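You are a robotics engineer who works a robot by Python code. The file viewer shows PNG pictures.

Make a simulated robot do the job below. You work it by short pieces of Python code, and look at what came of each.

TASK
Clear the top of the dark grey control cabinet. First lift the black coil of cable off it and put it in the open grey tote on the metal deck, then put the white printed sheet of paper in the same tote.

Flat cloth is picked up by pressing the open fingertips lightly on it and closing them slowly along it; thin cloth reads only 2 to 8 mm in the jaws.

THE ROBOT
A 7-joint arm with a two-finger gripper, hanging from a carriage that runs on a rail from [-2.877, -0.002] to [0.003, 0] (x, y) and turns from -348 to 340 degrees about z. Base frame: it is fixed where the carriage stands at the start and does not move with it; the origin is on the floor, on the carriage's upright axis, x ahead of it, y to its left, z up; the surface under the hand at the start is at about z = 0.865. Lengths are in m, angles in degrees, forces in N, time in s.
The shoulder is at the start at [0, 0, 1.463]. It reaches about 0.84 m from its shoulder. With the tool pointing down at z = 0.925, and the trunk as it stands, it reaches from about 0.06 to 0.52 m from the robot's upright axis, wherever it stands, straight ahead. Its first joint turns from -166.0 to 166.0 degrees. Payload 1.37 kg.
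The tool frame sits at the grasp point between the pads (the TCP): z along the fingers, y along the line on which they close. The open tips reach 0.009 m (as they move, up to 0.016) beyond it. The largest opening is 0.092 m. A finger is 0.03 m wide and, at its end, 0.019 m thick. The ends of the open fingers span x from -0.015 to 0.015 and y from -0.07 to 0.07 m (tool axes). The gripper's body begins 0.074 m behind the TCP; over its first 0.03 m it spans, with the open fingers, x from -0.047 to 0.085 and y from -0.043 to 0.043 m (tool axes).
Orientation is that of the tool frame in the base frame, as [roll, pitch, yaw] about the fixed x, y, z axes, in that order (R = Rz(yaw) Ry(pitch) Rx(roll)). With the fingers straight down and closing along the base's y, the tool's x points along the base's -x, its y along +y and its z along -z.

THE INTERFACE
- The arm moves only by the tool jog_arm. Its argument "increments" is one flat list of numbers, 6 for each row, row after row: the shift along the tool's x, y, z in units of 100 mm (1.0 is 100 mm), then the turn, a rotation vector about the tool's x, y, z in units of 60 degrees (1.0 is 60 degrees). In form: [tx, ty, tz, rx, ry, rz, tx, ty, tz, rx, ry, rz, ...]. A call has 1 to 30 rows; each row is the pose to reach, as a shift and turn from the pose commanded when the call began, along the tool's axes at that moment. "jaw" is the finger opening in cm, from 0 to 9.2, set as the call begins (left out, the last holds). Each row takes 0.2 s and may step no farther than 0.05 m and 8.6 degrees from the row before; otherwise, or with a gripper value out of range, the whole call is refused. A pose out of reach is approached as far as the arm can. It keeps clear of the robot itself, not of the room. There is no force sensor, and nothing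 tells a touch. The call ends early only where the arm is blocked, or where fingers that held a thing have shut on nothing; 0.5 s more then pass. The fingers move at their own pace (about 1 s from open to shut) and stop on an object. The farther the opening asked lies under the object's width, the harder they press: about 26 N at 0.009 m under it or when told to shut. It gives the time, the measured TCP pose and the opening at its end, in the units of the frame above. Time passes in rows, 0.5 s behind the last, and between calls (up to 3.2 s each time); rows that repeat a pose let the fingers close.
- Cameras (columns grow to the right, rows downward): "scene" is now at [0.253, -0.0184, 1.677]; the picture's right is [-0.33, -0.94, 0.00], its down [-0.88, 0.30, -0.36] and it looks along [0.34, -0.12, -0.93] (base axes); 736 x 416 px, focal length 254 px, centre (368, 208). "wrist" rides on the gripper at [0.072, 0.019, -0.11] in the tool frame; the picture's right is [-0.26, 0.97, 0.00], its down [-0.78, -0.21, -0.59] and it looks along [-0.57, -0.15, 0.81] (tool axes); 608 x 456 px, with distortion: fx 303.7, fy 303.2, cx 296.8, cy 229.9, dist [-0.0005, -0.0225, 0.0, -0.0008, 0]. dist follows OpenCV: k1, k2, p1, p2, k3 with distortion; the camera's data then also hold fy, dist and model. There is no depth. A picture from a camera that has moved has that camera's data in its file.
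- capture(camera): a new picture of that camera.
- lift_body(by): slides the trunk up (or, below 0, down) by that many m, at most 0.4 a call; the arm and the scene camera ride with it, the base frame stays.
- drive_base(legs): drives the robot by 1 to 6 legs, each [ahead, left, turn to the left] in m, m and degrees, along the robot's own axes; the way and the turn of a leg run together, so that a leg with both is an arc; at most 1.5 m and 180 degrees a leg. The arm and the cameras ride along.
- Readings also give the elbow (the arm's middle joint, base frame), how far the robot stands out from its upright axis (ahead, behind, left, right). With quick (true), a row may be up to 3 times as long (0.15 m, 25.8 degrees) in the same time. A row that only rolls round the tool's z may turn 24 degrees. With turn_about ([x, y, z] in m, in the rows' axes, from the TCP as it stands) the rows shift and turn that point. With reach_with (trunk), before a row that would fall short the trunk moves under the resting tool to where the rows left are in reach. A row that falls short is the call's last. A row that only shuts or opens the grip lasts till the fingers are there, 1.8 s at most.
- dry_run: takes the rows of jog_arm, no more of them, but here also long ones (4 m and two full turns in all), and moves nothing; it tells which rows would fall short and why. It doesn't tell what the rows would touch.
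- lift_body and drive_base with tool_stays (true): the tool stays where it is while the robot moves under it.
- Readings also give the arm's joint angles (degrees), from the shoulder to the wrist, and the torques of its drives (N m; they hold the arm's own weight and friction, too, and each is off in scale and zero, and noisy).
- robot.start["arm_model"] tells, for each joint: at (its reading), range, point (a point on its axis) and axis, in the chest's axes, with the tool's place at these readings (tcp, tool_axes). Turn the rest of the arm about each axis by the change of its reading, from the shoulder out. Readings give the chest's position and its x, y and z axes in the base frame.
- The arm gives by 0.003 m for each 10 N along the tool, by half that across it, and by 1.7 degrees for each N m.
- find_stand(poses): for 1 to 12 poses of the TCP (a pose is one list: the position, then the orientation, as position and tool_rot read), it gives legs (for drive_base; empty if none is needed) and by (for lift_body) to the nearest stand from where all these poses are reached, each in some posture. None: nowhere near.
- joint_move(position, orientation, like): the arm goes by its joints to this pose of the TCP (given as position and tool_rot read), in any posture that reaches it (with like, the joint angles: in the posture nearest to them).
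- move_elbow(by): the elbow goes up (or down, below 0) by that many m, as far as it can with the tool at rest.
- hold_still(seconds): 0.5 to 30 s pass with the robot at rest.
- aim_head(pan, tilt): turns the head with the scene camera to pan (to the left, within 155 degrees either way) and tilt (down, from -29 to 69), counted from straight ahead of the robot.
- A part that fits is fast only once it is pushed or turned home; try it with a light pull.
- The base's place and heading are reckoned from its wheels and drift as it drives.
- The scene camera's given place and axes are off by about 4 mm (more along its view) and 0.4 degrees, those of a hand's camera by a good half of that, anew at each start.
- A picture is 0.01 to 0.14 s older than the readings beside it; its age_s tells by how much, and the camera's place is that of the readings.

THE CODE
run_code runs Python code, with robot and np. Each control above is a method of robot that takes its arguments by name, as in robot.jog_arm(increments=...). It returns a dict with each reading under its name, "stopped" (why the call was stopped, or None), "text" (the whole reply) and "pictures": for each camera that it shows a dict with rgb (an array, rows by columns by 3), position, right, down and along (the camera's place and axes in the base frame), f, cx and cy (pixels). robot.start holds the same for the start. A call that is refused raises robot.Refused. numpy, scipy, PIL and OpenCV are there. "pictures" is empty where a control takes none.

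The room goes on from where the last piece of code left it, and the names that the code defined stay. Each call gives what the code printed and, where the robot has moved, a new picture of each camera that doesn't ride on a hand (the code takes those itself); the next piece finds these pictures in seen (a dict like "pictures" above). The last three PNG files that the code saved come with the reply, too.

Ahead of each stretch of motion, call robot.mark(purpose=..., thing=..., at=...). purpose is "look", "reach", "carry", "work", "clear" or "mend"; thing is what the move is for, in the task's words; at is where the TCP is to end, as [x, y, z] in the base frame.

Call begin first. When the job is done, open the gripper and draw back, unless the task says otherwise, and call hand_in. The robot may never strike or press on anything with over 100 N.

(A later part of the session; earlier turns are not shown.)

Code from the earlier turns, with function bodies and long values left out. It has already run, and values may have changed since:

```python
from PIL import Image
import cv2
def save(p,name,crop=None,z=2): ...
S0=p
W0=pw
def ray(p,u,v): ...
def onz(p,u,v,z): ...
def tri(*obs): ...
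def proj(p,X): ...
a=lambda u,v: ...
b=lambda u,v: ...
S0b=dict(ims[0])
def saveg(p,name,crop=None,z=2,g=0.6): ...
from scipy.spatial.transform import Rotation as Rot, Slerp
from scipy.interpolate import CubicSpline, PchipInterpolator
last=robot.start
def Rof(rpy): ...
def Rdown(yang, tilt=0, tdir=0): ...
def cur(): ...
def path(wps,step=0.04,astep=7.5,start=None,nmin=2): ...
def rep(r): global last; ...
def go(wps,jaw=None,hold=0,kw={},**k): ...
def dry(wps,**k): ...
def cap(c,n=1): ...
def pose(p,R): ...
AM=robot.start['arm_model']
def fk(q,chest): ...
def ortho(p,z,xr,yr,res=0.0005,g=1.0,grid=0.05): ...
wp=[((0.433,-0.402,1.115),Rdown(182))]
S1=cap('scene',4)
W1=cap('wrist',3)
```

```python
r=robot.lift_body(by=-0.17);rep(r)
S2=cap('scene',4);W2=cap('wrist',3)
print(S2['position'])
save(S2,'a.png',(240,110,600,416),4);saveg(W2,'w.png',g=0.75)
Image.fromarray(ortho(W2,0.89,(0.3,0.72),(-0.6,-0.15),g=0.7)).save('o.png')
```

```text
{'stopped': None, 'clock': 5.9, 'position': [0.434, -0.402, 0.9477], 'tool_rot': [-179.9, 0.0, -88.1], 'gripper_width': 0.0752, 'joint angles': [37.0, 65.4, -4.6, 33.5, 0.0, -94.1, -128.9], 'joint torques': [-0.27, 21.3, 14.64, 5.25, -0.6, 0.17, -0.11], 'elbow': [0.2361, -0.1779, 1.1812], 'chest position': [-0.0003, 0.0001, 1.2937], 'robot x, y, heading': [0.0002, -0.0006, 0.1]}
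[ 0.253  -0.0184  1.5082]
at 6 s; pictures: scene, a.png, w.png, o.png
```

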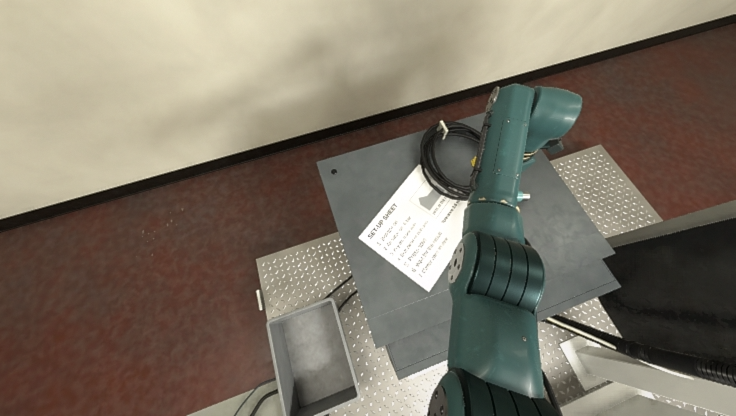

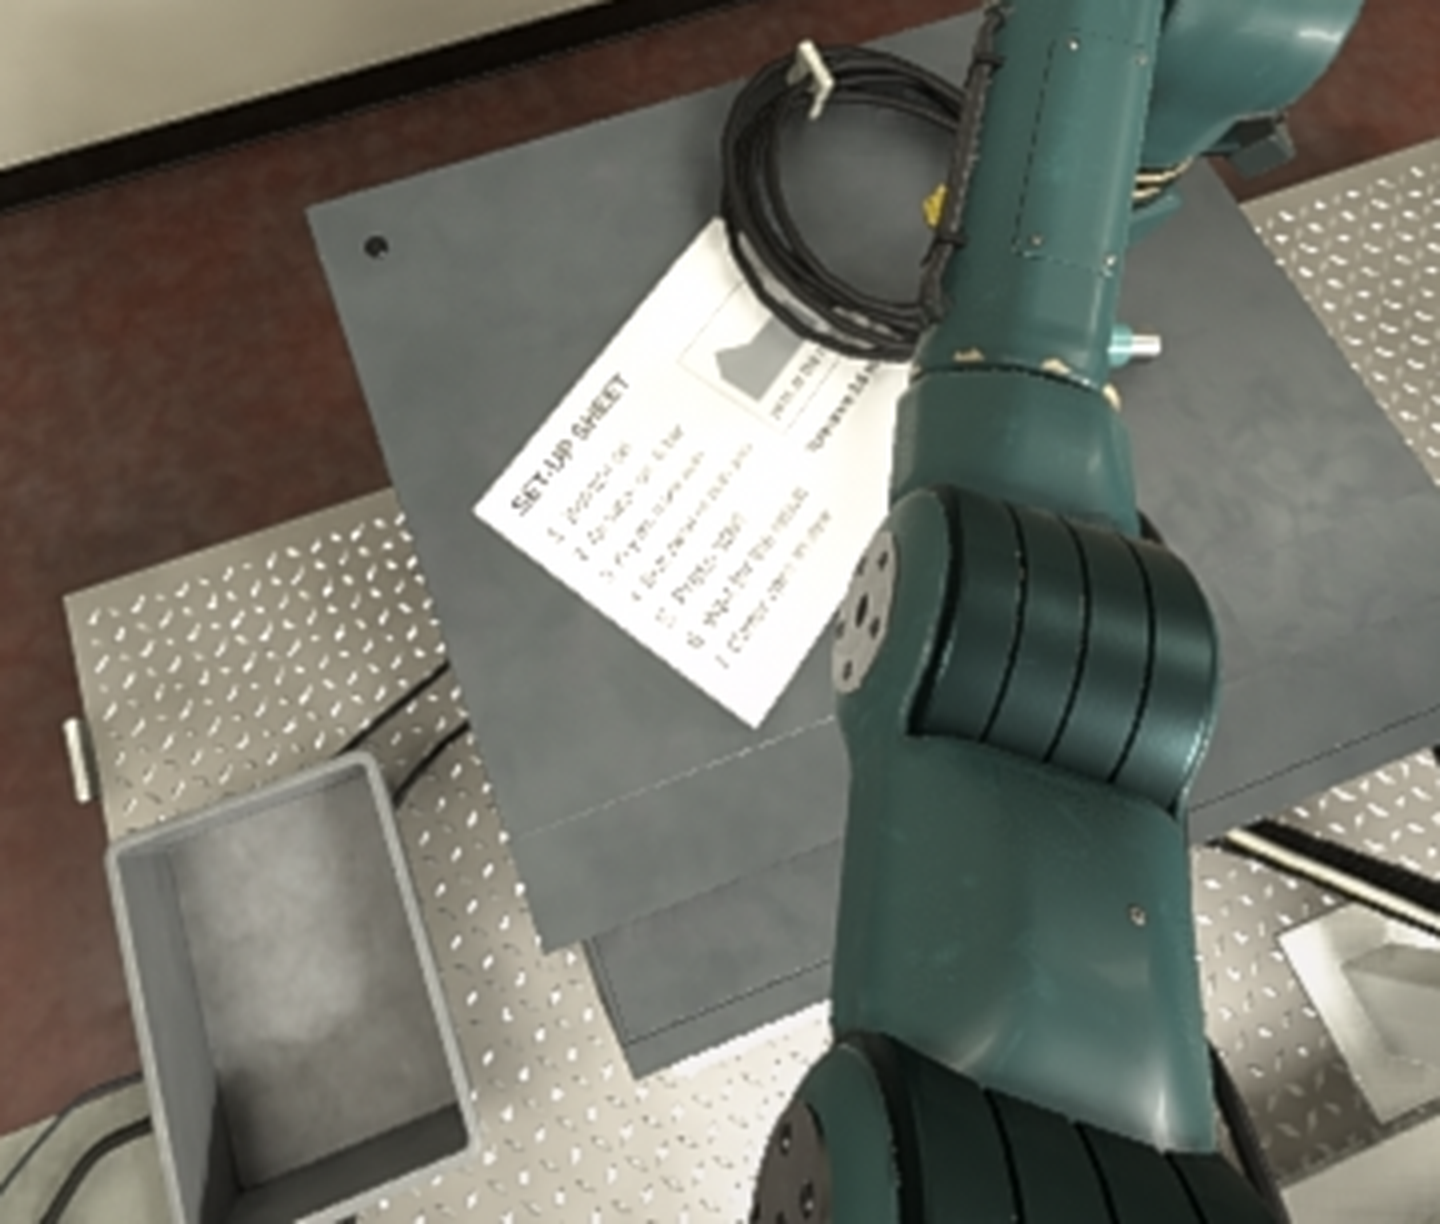

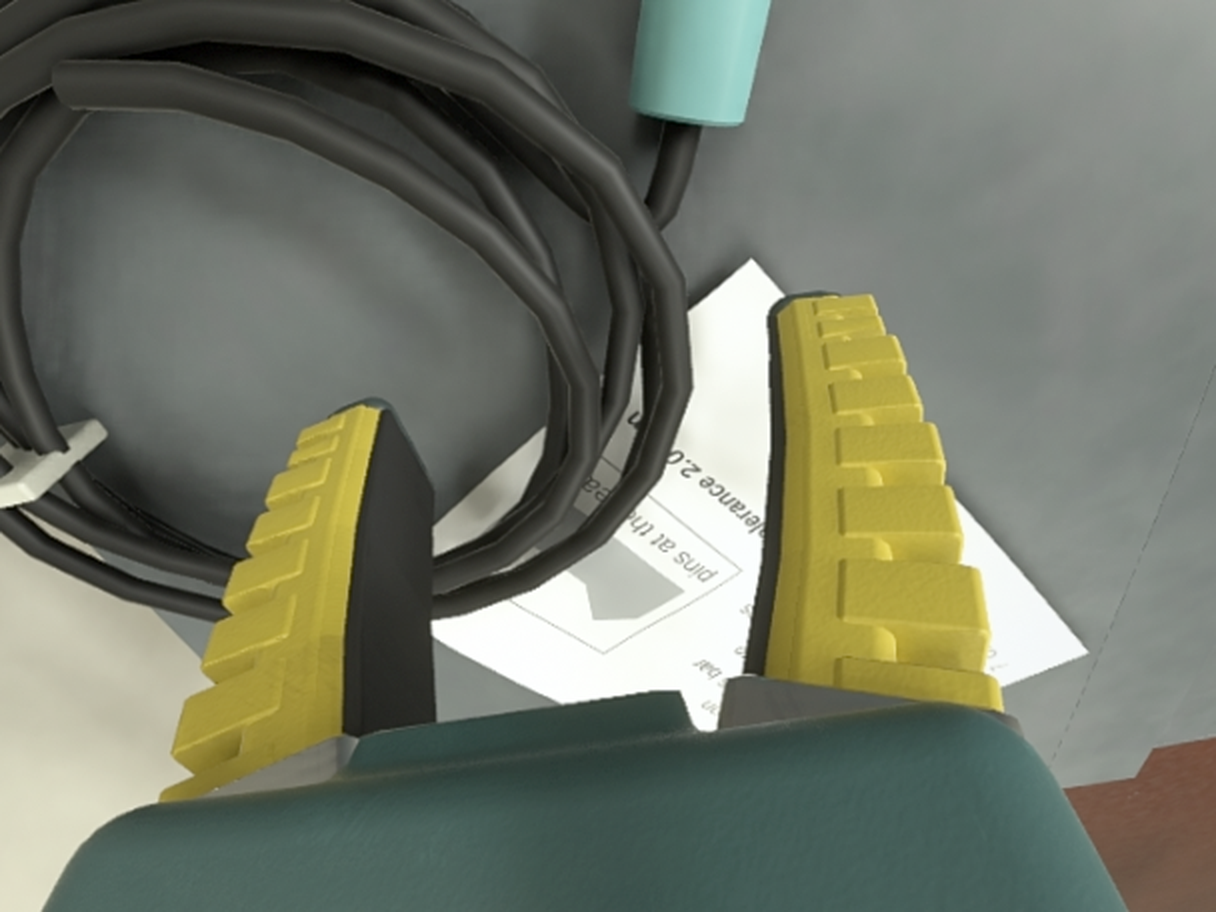

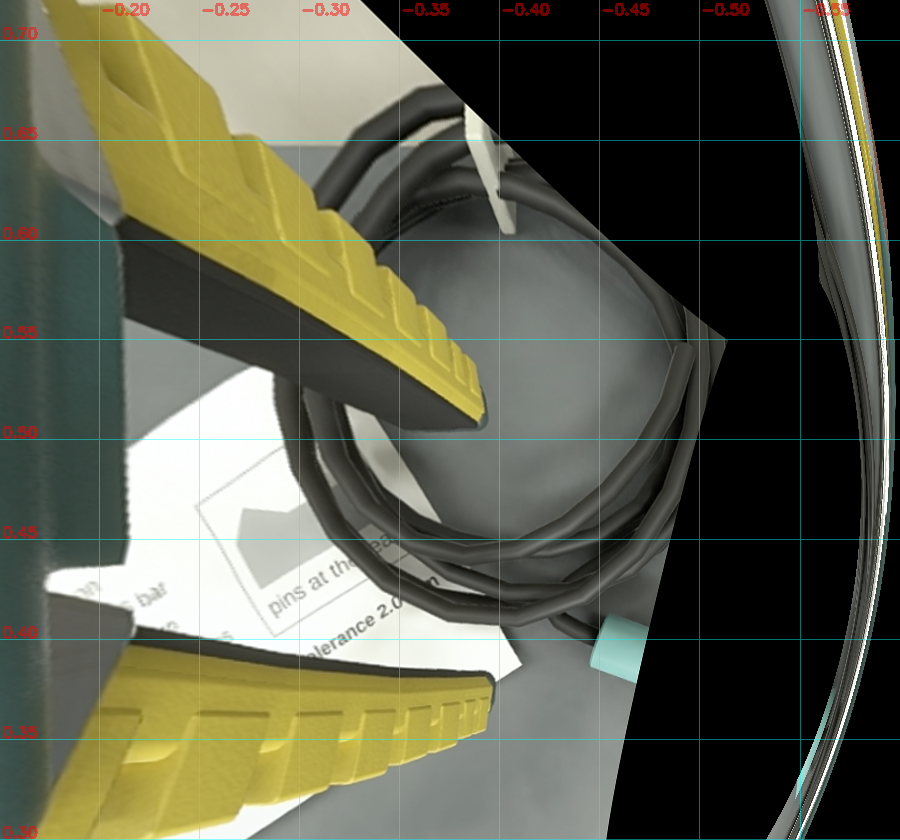

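```python
for n,u1,u2 in [('FL',(160,838),(105,845)),('FR',(386,753),(372,747)),('NR',(485,1100),(479,1154)),('floorNL',(272,1143),(240,1191)),('deck',(110,617),(63,597)),('cab',(342,312),(305,210))]:
    print(n,tri((S1,*a(*u1)),(S2,*a(*u2))))
# photo-consistency for heights
def patch(p,z,pts):
    uv=proj(p,pts).astype(np.float32);return cv2.remap(p['rgb'].astype(np.float32).mean(2),uv[0][None],uv[1][None],cv2.INTER_CUBIC)[0]
def sweep(pa,pb,pix,zs):
    out=[]
    for z in zs:
        P=np.array([onz(pa,u,v,z) for u,v in pix]);out.append(np.corrcoef(patch(pa,z,P),patch(pb,z,P))[0,1])
    i=int(np.argmax(out));return round(zs[i],3),round(out[i],3)
def strip(u1,u2,w=2.5,n=40):
    u1=np.array(a(*u1));u2=np.array(a(*u2));d=(u2-u1)/np.linalg.norm(u2-u1);nn=np.array([-d[1],d[0]])
    return [u1+(u2-u1)*t+nn*s for t in np.linspace(0,1,n) for s in np.arange(-w,w+.1,0.5)]
zs=np.arange(-0.1,0.5,0.005)
print('deck',sweep(S1,S2,strip((150,680),(350,620),10,100),zs))
print('rimL',sweep(S1,S2,strip((175,880),(225,1130),1.5),zs))
print('rimR',sweep(S1,S2,strip((400,830),(475,1080),1.5),zs))
print('rimN',sweep(S1,S2,strip((330,1160),(460,1110),1.5),zs))
print('floorN',sweep(S1,S2,strip((290,1135),(440,1075),2),zs))
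print('floorL',sweep(S1,S2,strip((212,870),(245,1020),2),zs))
print('c3',tri((W1,*b(683,154)),(W2,*b(751,258))))
print('end',tri((W1,*b(325,47)),(W2,*b(55,80))))
print('kink',tri((W1,*b(649,228)),(W2,*b(692,388))),tri((W1,*b(644,168)),(W2,*b(683,272))))
Image.fromarray(ortho(S1,0.27,(-0.15,0.45),(0.0,0.55),res=0.0007)).save('o.png')
```

```text
FL (array([0.3362, 0.3817, 0.4088]), [0.0001, 0.0001])
FR (array([0.3631, 0.1443, 0.0761]), [0.001, 0.001])
NR (array([-0.0208,  0.1085,  0.4316]), [0.0005, 0.0005])
floorNL (array([-0.049 ,  0.4175,  0.0983]), [0.0004, 0.0004])
deck (array([0.6733, 0.4699, 0.1539]), [0.0002, 0.0002])
cab (array([ 0.6722, -0.0033,  0.8704]), [0.0002, 0.0002])
deck (np.float64(0.11), np.float64(0.885))
rimL (np.float64(0.32), np.float64(0.984))
rimR (np.float64(0.295), np.float64(0.983))
rimN (np.float64(0.3), np.float64(0.955))
floorN (np.float64(0.15), np.float64(0.993))
floorL (np.float64(0.125), np.float64(0.953))
c3 (array([ 0.3855, -0.4072,  0.879 ]), [0.0006, 0.0006])
end (array([ 0.5349, -0.4922,  0.906 ]), [0.0001, 0.0001])
kink (array([ 0.4098, -0.3811,  0.9022]), [0.0004, 0.0004]) (array([ 0.4056, -0.4032,  0.8677]), [0.0001, 0.0001])
at 6 s; pictures: o.png
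```

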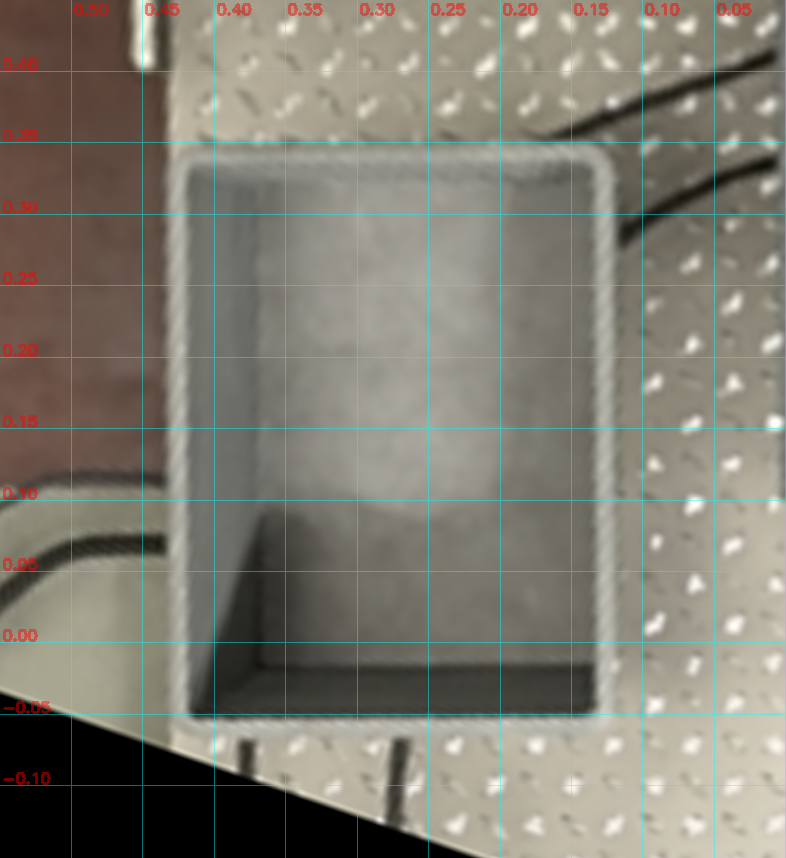

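```python
dry([((0.430,-0.399,0.886),Rdown(182))],step=0.02)
for p,R in [((0.07,0.265,0.16),Rdown(180)),((0.07,0.265,0.2),Rdown(180)),((0.07,0.265,0.23),Rdown(180)),((0.145,0.265,0.36),Rdown(270))]:
    print(p,robot.find_stand(poses=[pose(p,R)])['text'])
```

```text
4 rows every row is in reach
(0.07, 0.265, 0.16) legs: None
by: None
(0.07, 0.265, 0.2) legs: None
by: None
(0.07, 0.265, 0.23) legs: None
by: None
(0.145, 0.265, 0.36) legs: []
by: -0.3
at 6 s; pictures: scene
```

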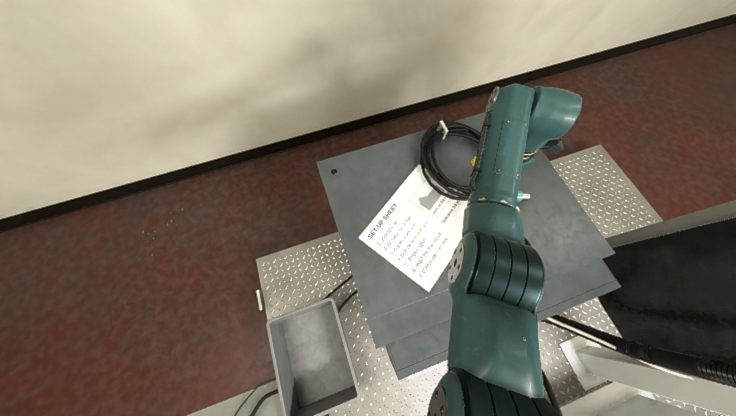

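```python
robot.mark(purpose='reach',thing='black coil of cable',at=[0.430,-0.399,0.886])
r=go([((0.430,-0.399,0.886),Rdown(182))],step=0.02)
W3=cap('wrist',2);saveg(W3,'w0.png',g=0.75)
if r['stopped'] is None and abs(r['position'][2]-0.886)<0.004:
    r=robot.jog_arm(increments=[0]*6,jaw=0);rep(r)
    W4=cap('wrist',2);saveg(W4,'w.png',g=0.75)
```

```text
{'stopped': None, 'clock': 7.7, 'position': [0.4279, -0.4001, 0.887], 'tool_rot': [-179.9, -0.1, -88.1], 'gripper_width': 0.0752, 'joint angles': [37.1, 72.8, -12.7, 19.1, 0.0, -79.0, -129.0], 'joint torques': [-0.21, 20.63, 14.13, 5.18, -0.56, 0.15, -0.06], 'elbow': [0.2393, -0.1826, 1.1984], 'chest position': [0.0002, -0.0, 1.2928], 'robot x, y, heading': [0.0002, -0.0006, 0.1]}
{'stopped': None, 'clock': 8.7, 'position': [0.4278, -0.3982, 0.8882], 'tool_rot': [-180.0, -0.1, -88.1], 'gripper_width': 0.0268, 'joint angles': [37.1, 73.0, -12.6, 18.8, -0.1, -79.1, -129.0], 'joint torques': [-0.2, 19.22, 13.2, 4.16, -0.6, -0.31, -0.06], 'elbow': [0.239, -0.1823, 1.2006], 'chest position': [0.0006, -0.0002, 1.2928], 'robot x, y, heading': [0.0003, -0.0006, 0.1]}
at 9 s; pictures: scene, w0.png, w.png
```

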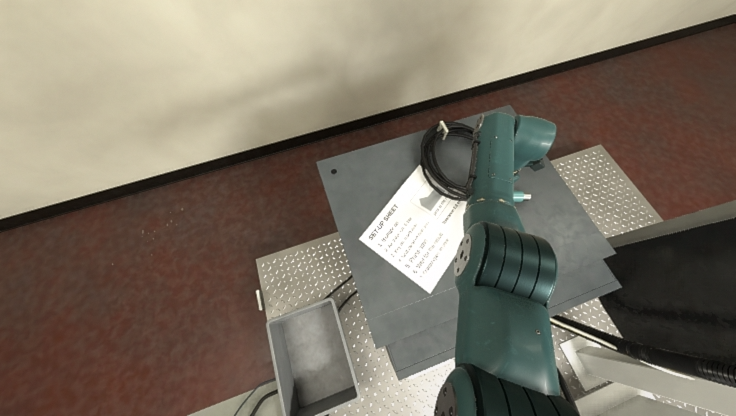

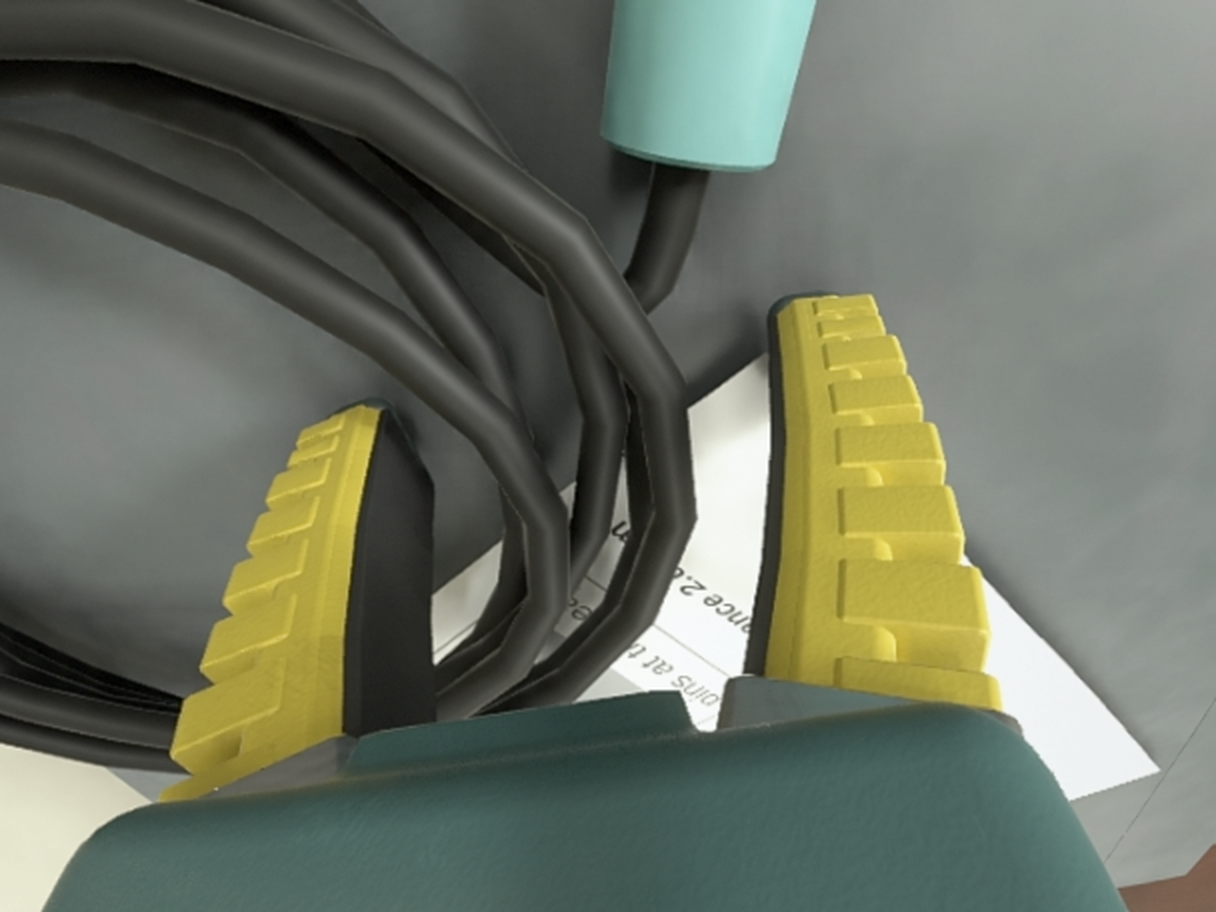

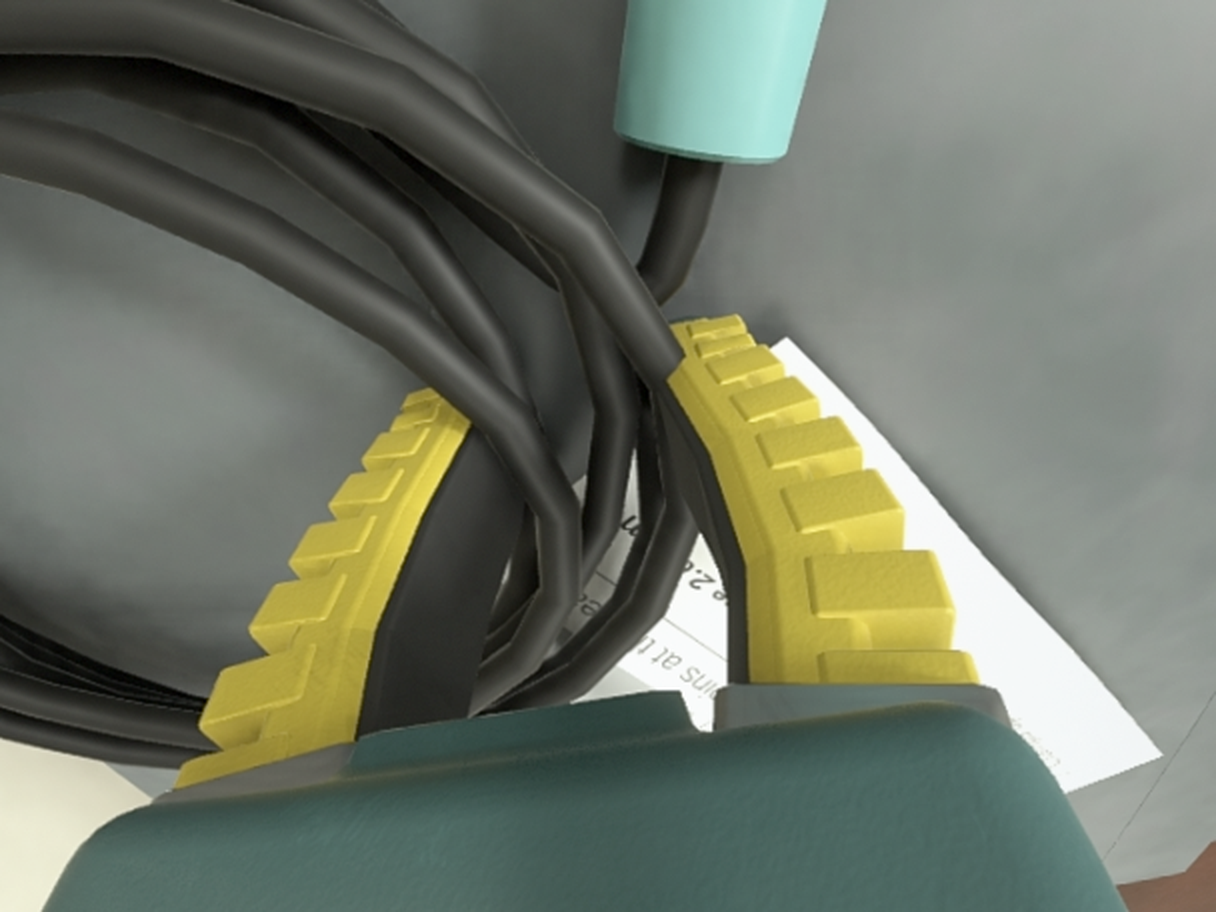

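```python
robot.mark(purpose='carry',thing='black coil of cable',at=[0.055,0.27,0.2])
r=go([((0.425,-0.393,1.0),Rdown(182))],step=0.02)
W5=cap('wrist',2);saveg(W5,'w.png',g=0.75)
S3=cap('scene',3);save(S3,'a.png',(280,40,640,346),4)
```

```text
{'stopped': None, 'clock': 10.4, 'position': [0.424, -0.3936, 0.9988], 'tool_rot': [179.0, 0.1, -87.7], 'gripper_width': 0.0276, 'joint angles': [36.7, 61.1, -0.4, 44.8, -0.6, -106.3, -129.1], 'joint torques': [0.17, 23.78, 18.17, 7.74, -0.52, 0.38, -0.07], 'elbow': [0.2341, -0.1706, 1.1757], 'chest position': [-0.001, -0.0003, 1.2966], 'robot x, y, heading': [0.0002, -0.0006, 0.1]}
at 10 s; pictures: scene, w.png, a.png
```

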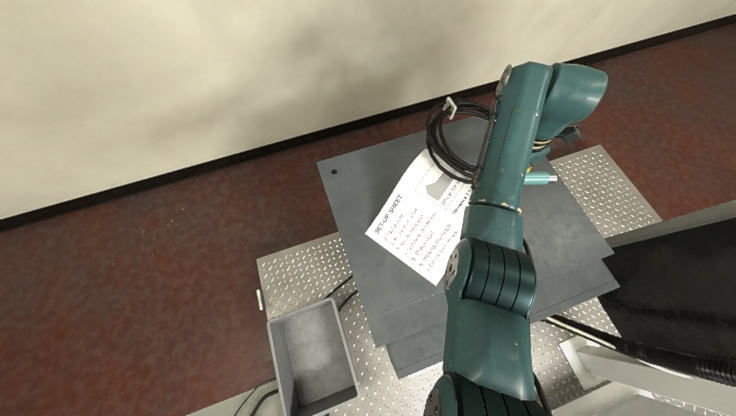

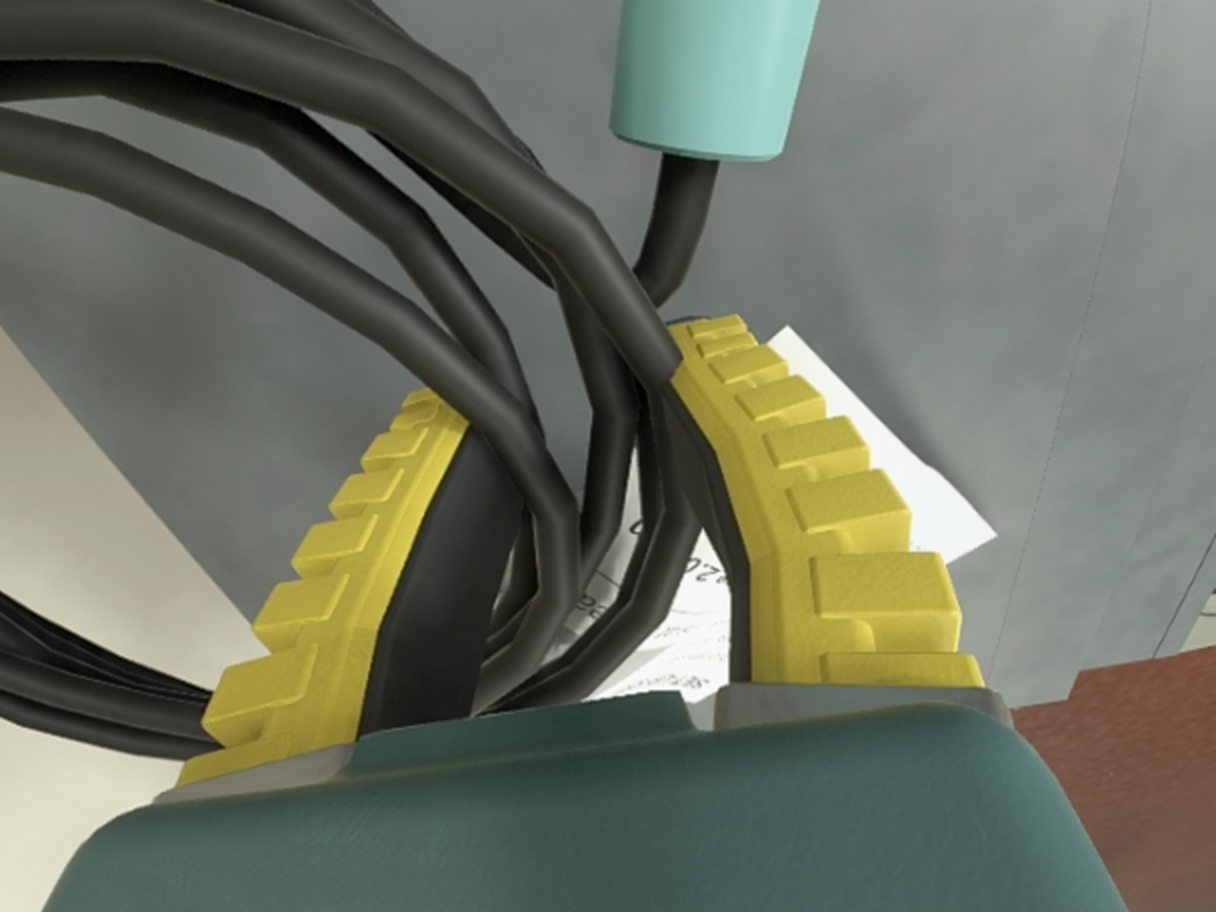

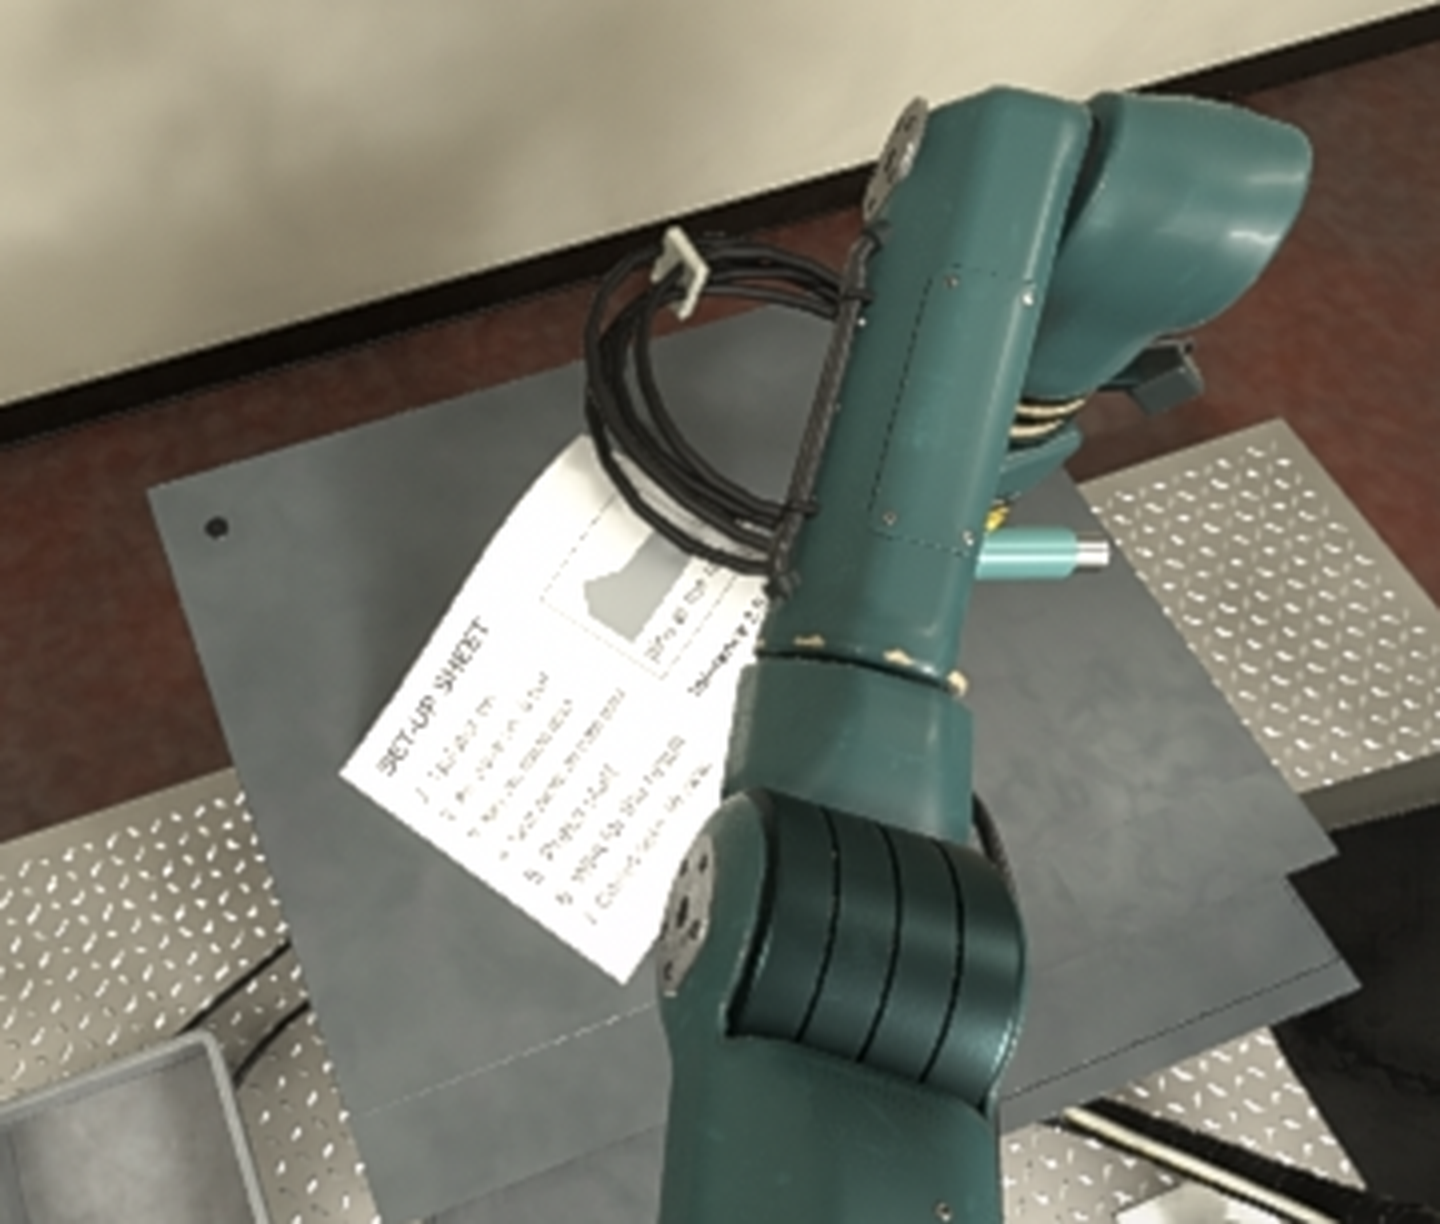

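```python
W5=cap('wrist',8)
def tile(ps,crop,z,g=0.6):
    ims=[np.array(Image.fromarray((255*(p['rgb']/255.)**g).astype(np.uint8)).crop(crop).resize(((crop[2]-crop[0])*z,(crop[3]-crop[1])*z),Image.LANCZOS)) for p in ps]
    return Image.fromarray(np.hstack(ims))
tile([W4,W5],(240,130,420,360),4).save('t.png')
S3=cap('scene',8);saveg(S3,'a.png',(350,120,510,300),7,g=1.5)
c=lambda u,v:(280+u/4-.5,40+v/4-.5)
print('c2',tri((S3,*c(625,985)),(W5,*b(997,536))))
print('c1',onz(S3,*c(339,773),0.867))
for z in (0.87,0.93,0.98): print(z,'c4',onz(S3,*c(587,433),z),'c3',onz(W5,*b(787,325),z))
for z in (0.866,0.872,0.879): print(z,onz(W1,*b(683,154),z),onz(W2,*b(751,258),z),onz(W4,*b(787,338),z))
print('c2',tri((W2,*b(1088,653)),(W3,*b(1159,770))),tri((W2,*b(1088,653)),(S2,*a(755,728))))
print('pic',tri((W1,*b(691,382)),(W2,*b(742,571))))
```

```text
c2 (array([ 0.2422, -0.19  ,  0.8668]), [0.0014, 0.0014])
c1 [ 0.4265 -0.0678  0.867 ]
0.87 c4 [ 0.6134 -0.3269  0.87  ] c3 [ 0.3511 -0.3452  0.87  ]
0.93 c4 [ 0.5796 -0.298   0.93  ] c3 [ 0.366  -0.3755  0.93  ]
0.98 c4 [ 0.5515 -0.2739  0.98  ] c3 [ 0.3784 -0.4007  0.98  ]
0.866 [ 0.3838 -0.405   0.866 ] [ 0.3839 -0.4022  0.866 ] [ 0.3813 -0.4004  0.866 ]
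0.872 [ 0.3843 -0.4061  0.872 ] [ 0.3849 -0.4044  0.872 ] [ 0.3827 -0.4036  0.872 ]
0.879 [ 0.3849 -0.4075  0.879 ] [ 0.3861 -0.4069  0.879 ] [ 0.3843 -0.4073  0.879 ]
c2 (array([ 0.2366, -0.1709,  0.8743]), [0.0006, 0.0006]) (array([ 0.2363, -0.1661,  0.8717]), [0.0017, 0.0017])
pic (array([ 0.3997, -0.2692,  0.8738]), [0.0005, 0.0005])
at 10 s; pictures: t.png, a.png
```

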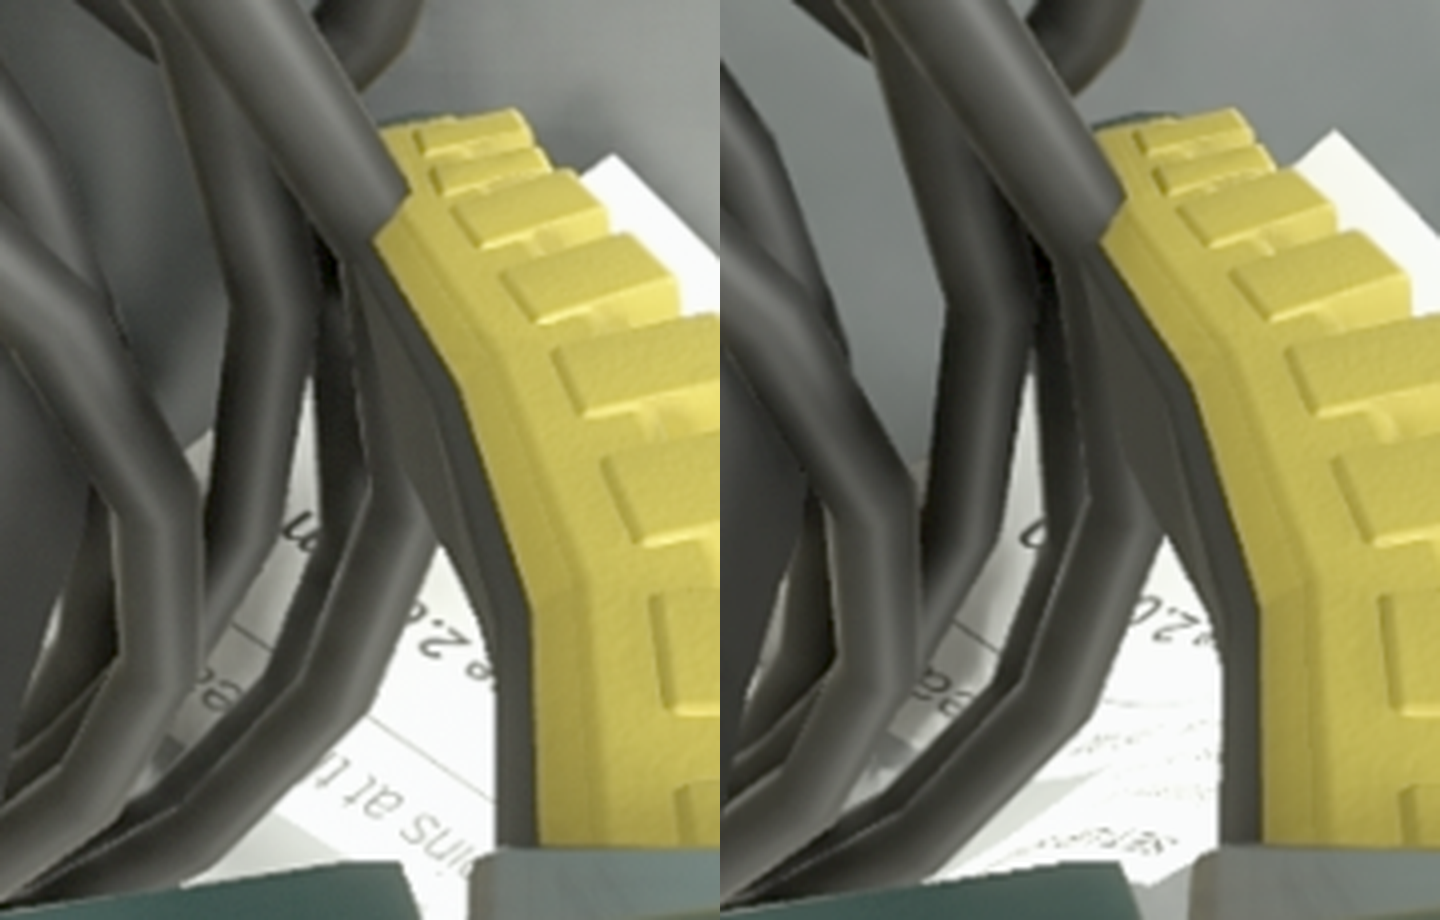

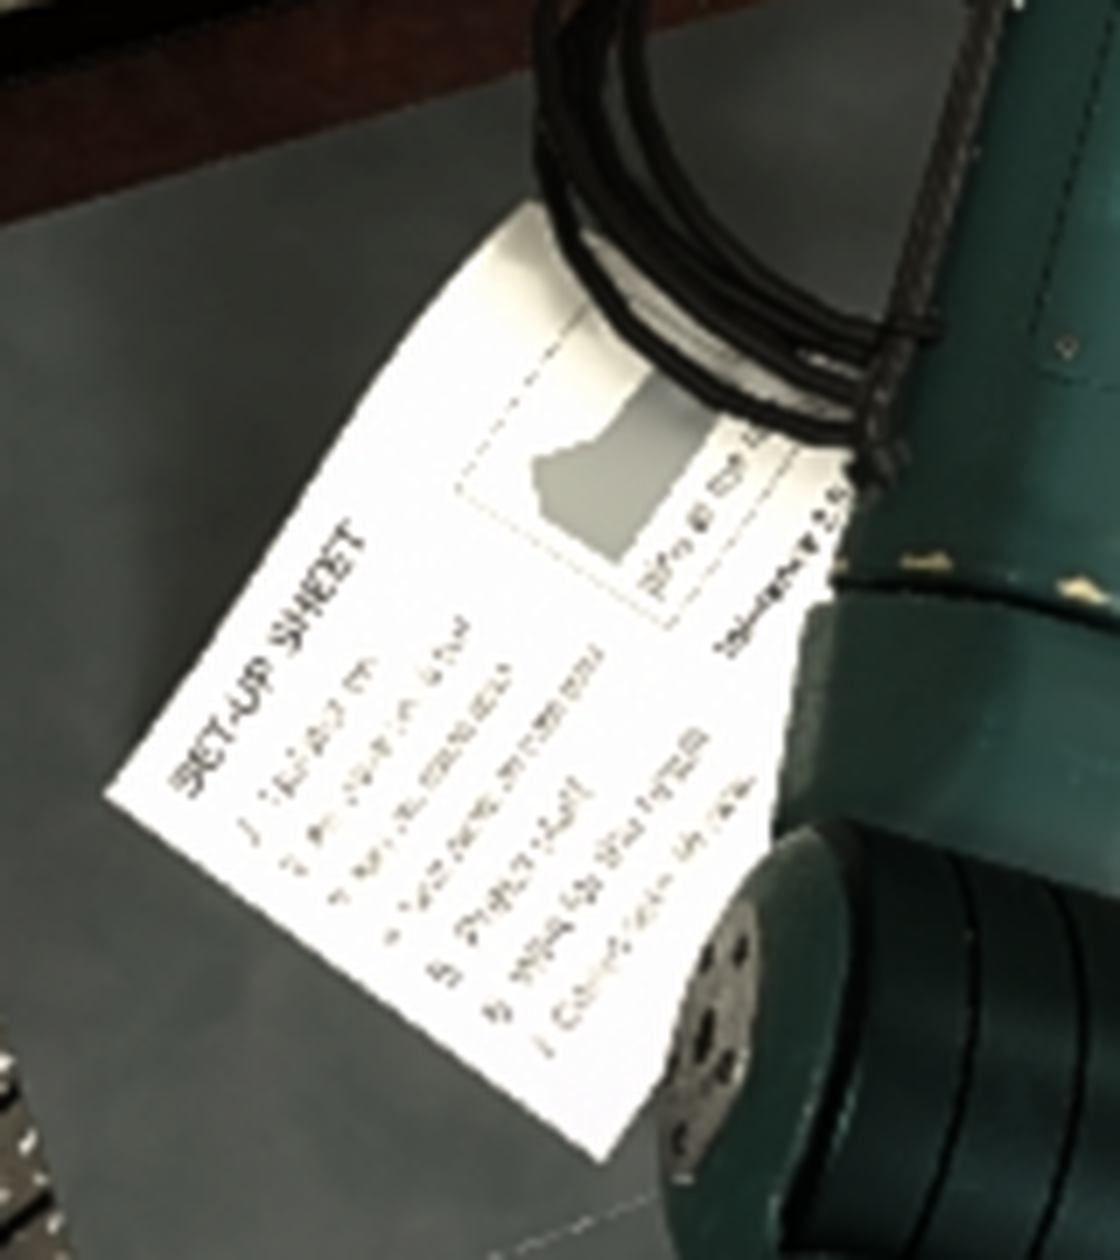

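```python
robot.mark(purpose='mend',thing='black coil of cable',at=[0.430,-0.413,0.895])
r=go([((0.428,-0.398,0.905),Rdown(182)),((0.428,-0.398,0.889),Rdown(182))],step=0.018)
r=robot.jog_arm(increments=[0]*6,jaw=5.4);rep(r)
W6=cap('wrist',3);saveg(W6,'w.png',g=0.75)
S4=cap('scene',3);save(S4,'a.png',(280,40,640,346),3)
```

```text
{'stopped': None, 'clock': 12.7, 'position': [0.4301, -0.397, 0.8901], 'tool_rot': [-178.8, -0.5, -87.8], 'gripper_width': 0.0263, 'joint angles': [37.0, 71.9, -11.2, 17.2, 0.3, -76.7, -129.3], 'joint torques': [0.11, 23.23, 16.1, 5.98, -0.4, 0.39, -0.15], 'elbow': [0.2408, -0.1813, 1.2069], 'chest position': [0.0006, 0.0001, 1.3026], 'robot x, y, heading': [0.0002, -0.0006, 0.1]}
{'stopped': None, 'clock': 13.8, 'position': [0.4305, -0.3991, 0.8881], 'tool_rot': [-179.0, 0.0, -88.1], 'gripper_width': 0.0545, 'joint angles': [37.1, 72.4, -11.0, 16.9, 0.7, -77.6, -129.2], 'joint torques': [-0.2, 20.88, 14.4, 5.28, -0.58, 0.16, -0.05], 'elbow': [0.2393, -0.1824, 1.208], 'chest position': [0.0004, 0.0012, 1.2966], 'robot x, y, heading': [0.0002, -0.0006, 0.1]}
at 14 s; pictures: scene, w.png, a.png
```

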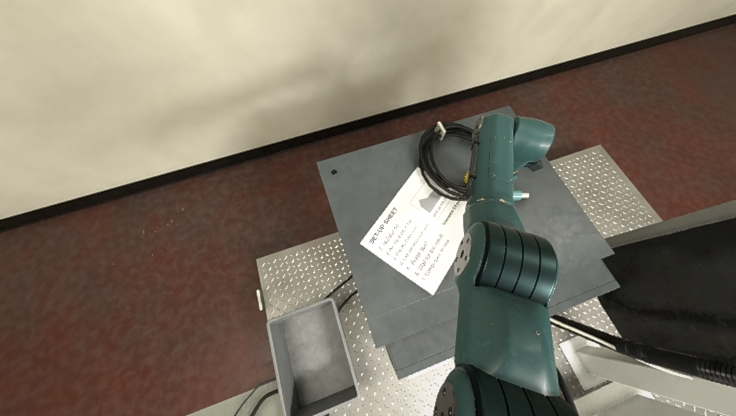

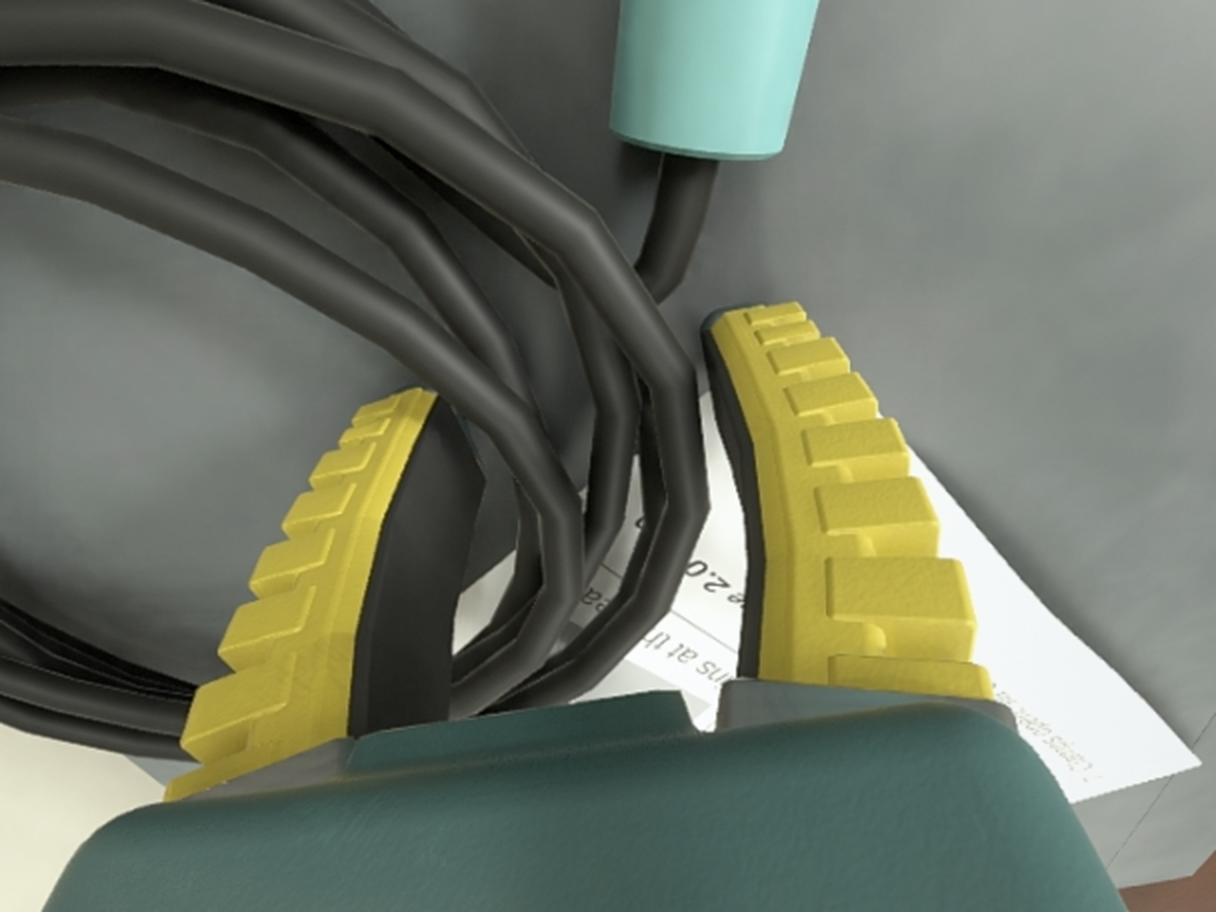

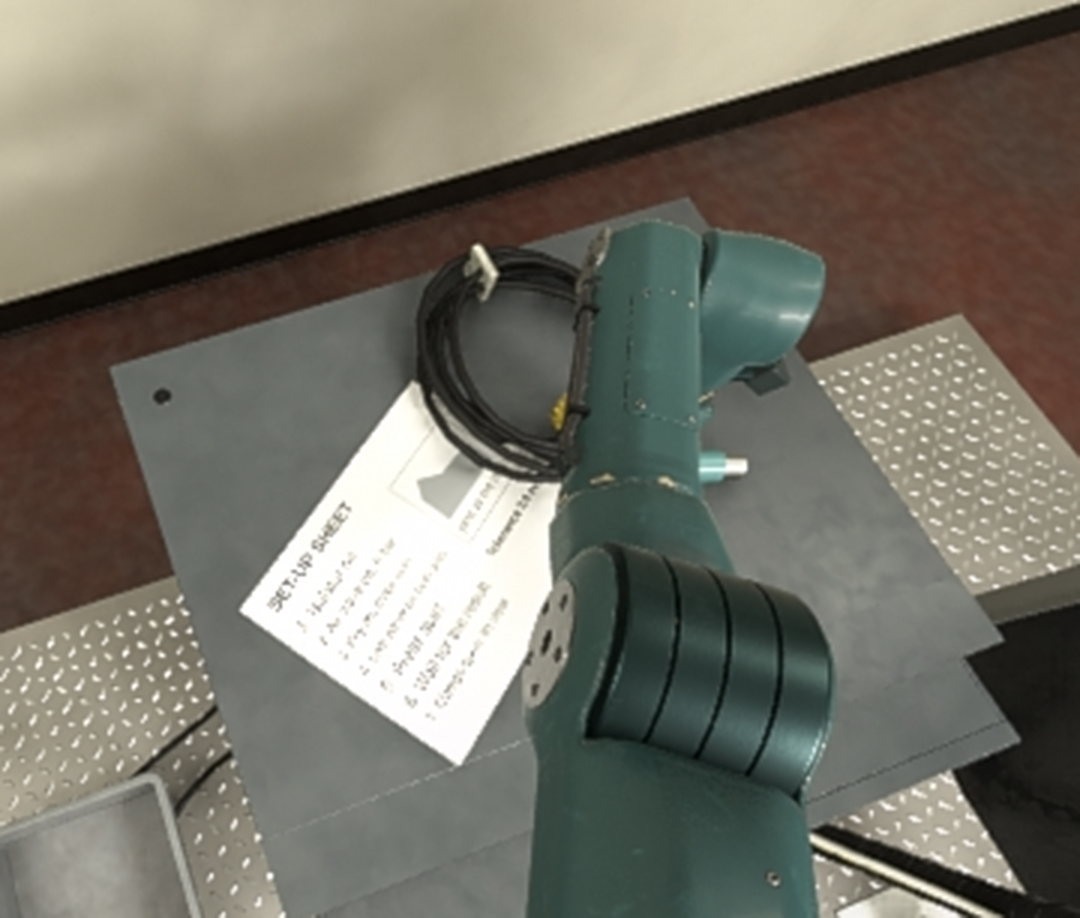

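```python
r=go([((0.4305,-0.401,0.894),Rdown(183)),((0.4315,-0.416,0.8945),Rdown(188))],step=0.008)
CMD=(np.array((0.4315,-0.416,0.8945)),Rdown(188))
W7=cap('wrist',3);saveg(W7,'w.png',g=0.75)
```

```text
{'stopped': None, 'clock': 14.1, 'position': [0.4304, -0.399, 0.888], 'tool_rot': [-179.0, 0.0, -88.1], 'gripper_width': 0.0545, 'joint angles': [37.1, 72.4, -11.0, 16.9, 0.7, -77.5, -129.2], 'joint torques': [-0.2, 20.82, 14.64, 5.01, -0.61, 0.12, -0.09], 'elbow': [0.2393, -0.1824, 1.208], 'chest position': [0.0004, 0.0012, 1.2966], 'robot x, y, heading': [0.0002, -0.0006, 0.1]}
at 14 s; pictures: scene, w.png
```

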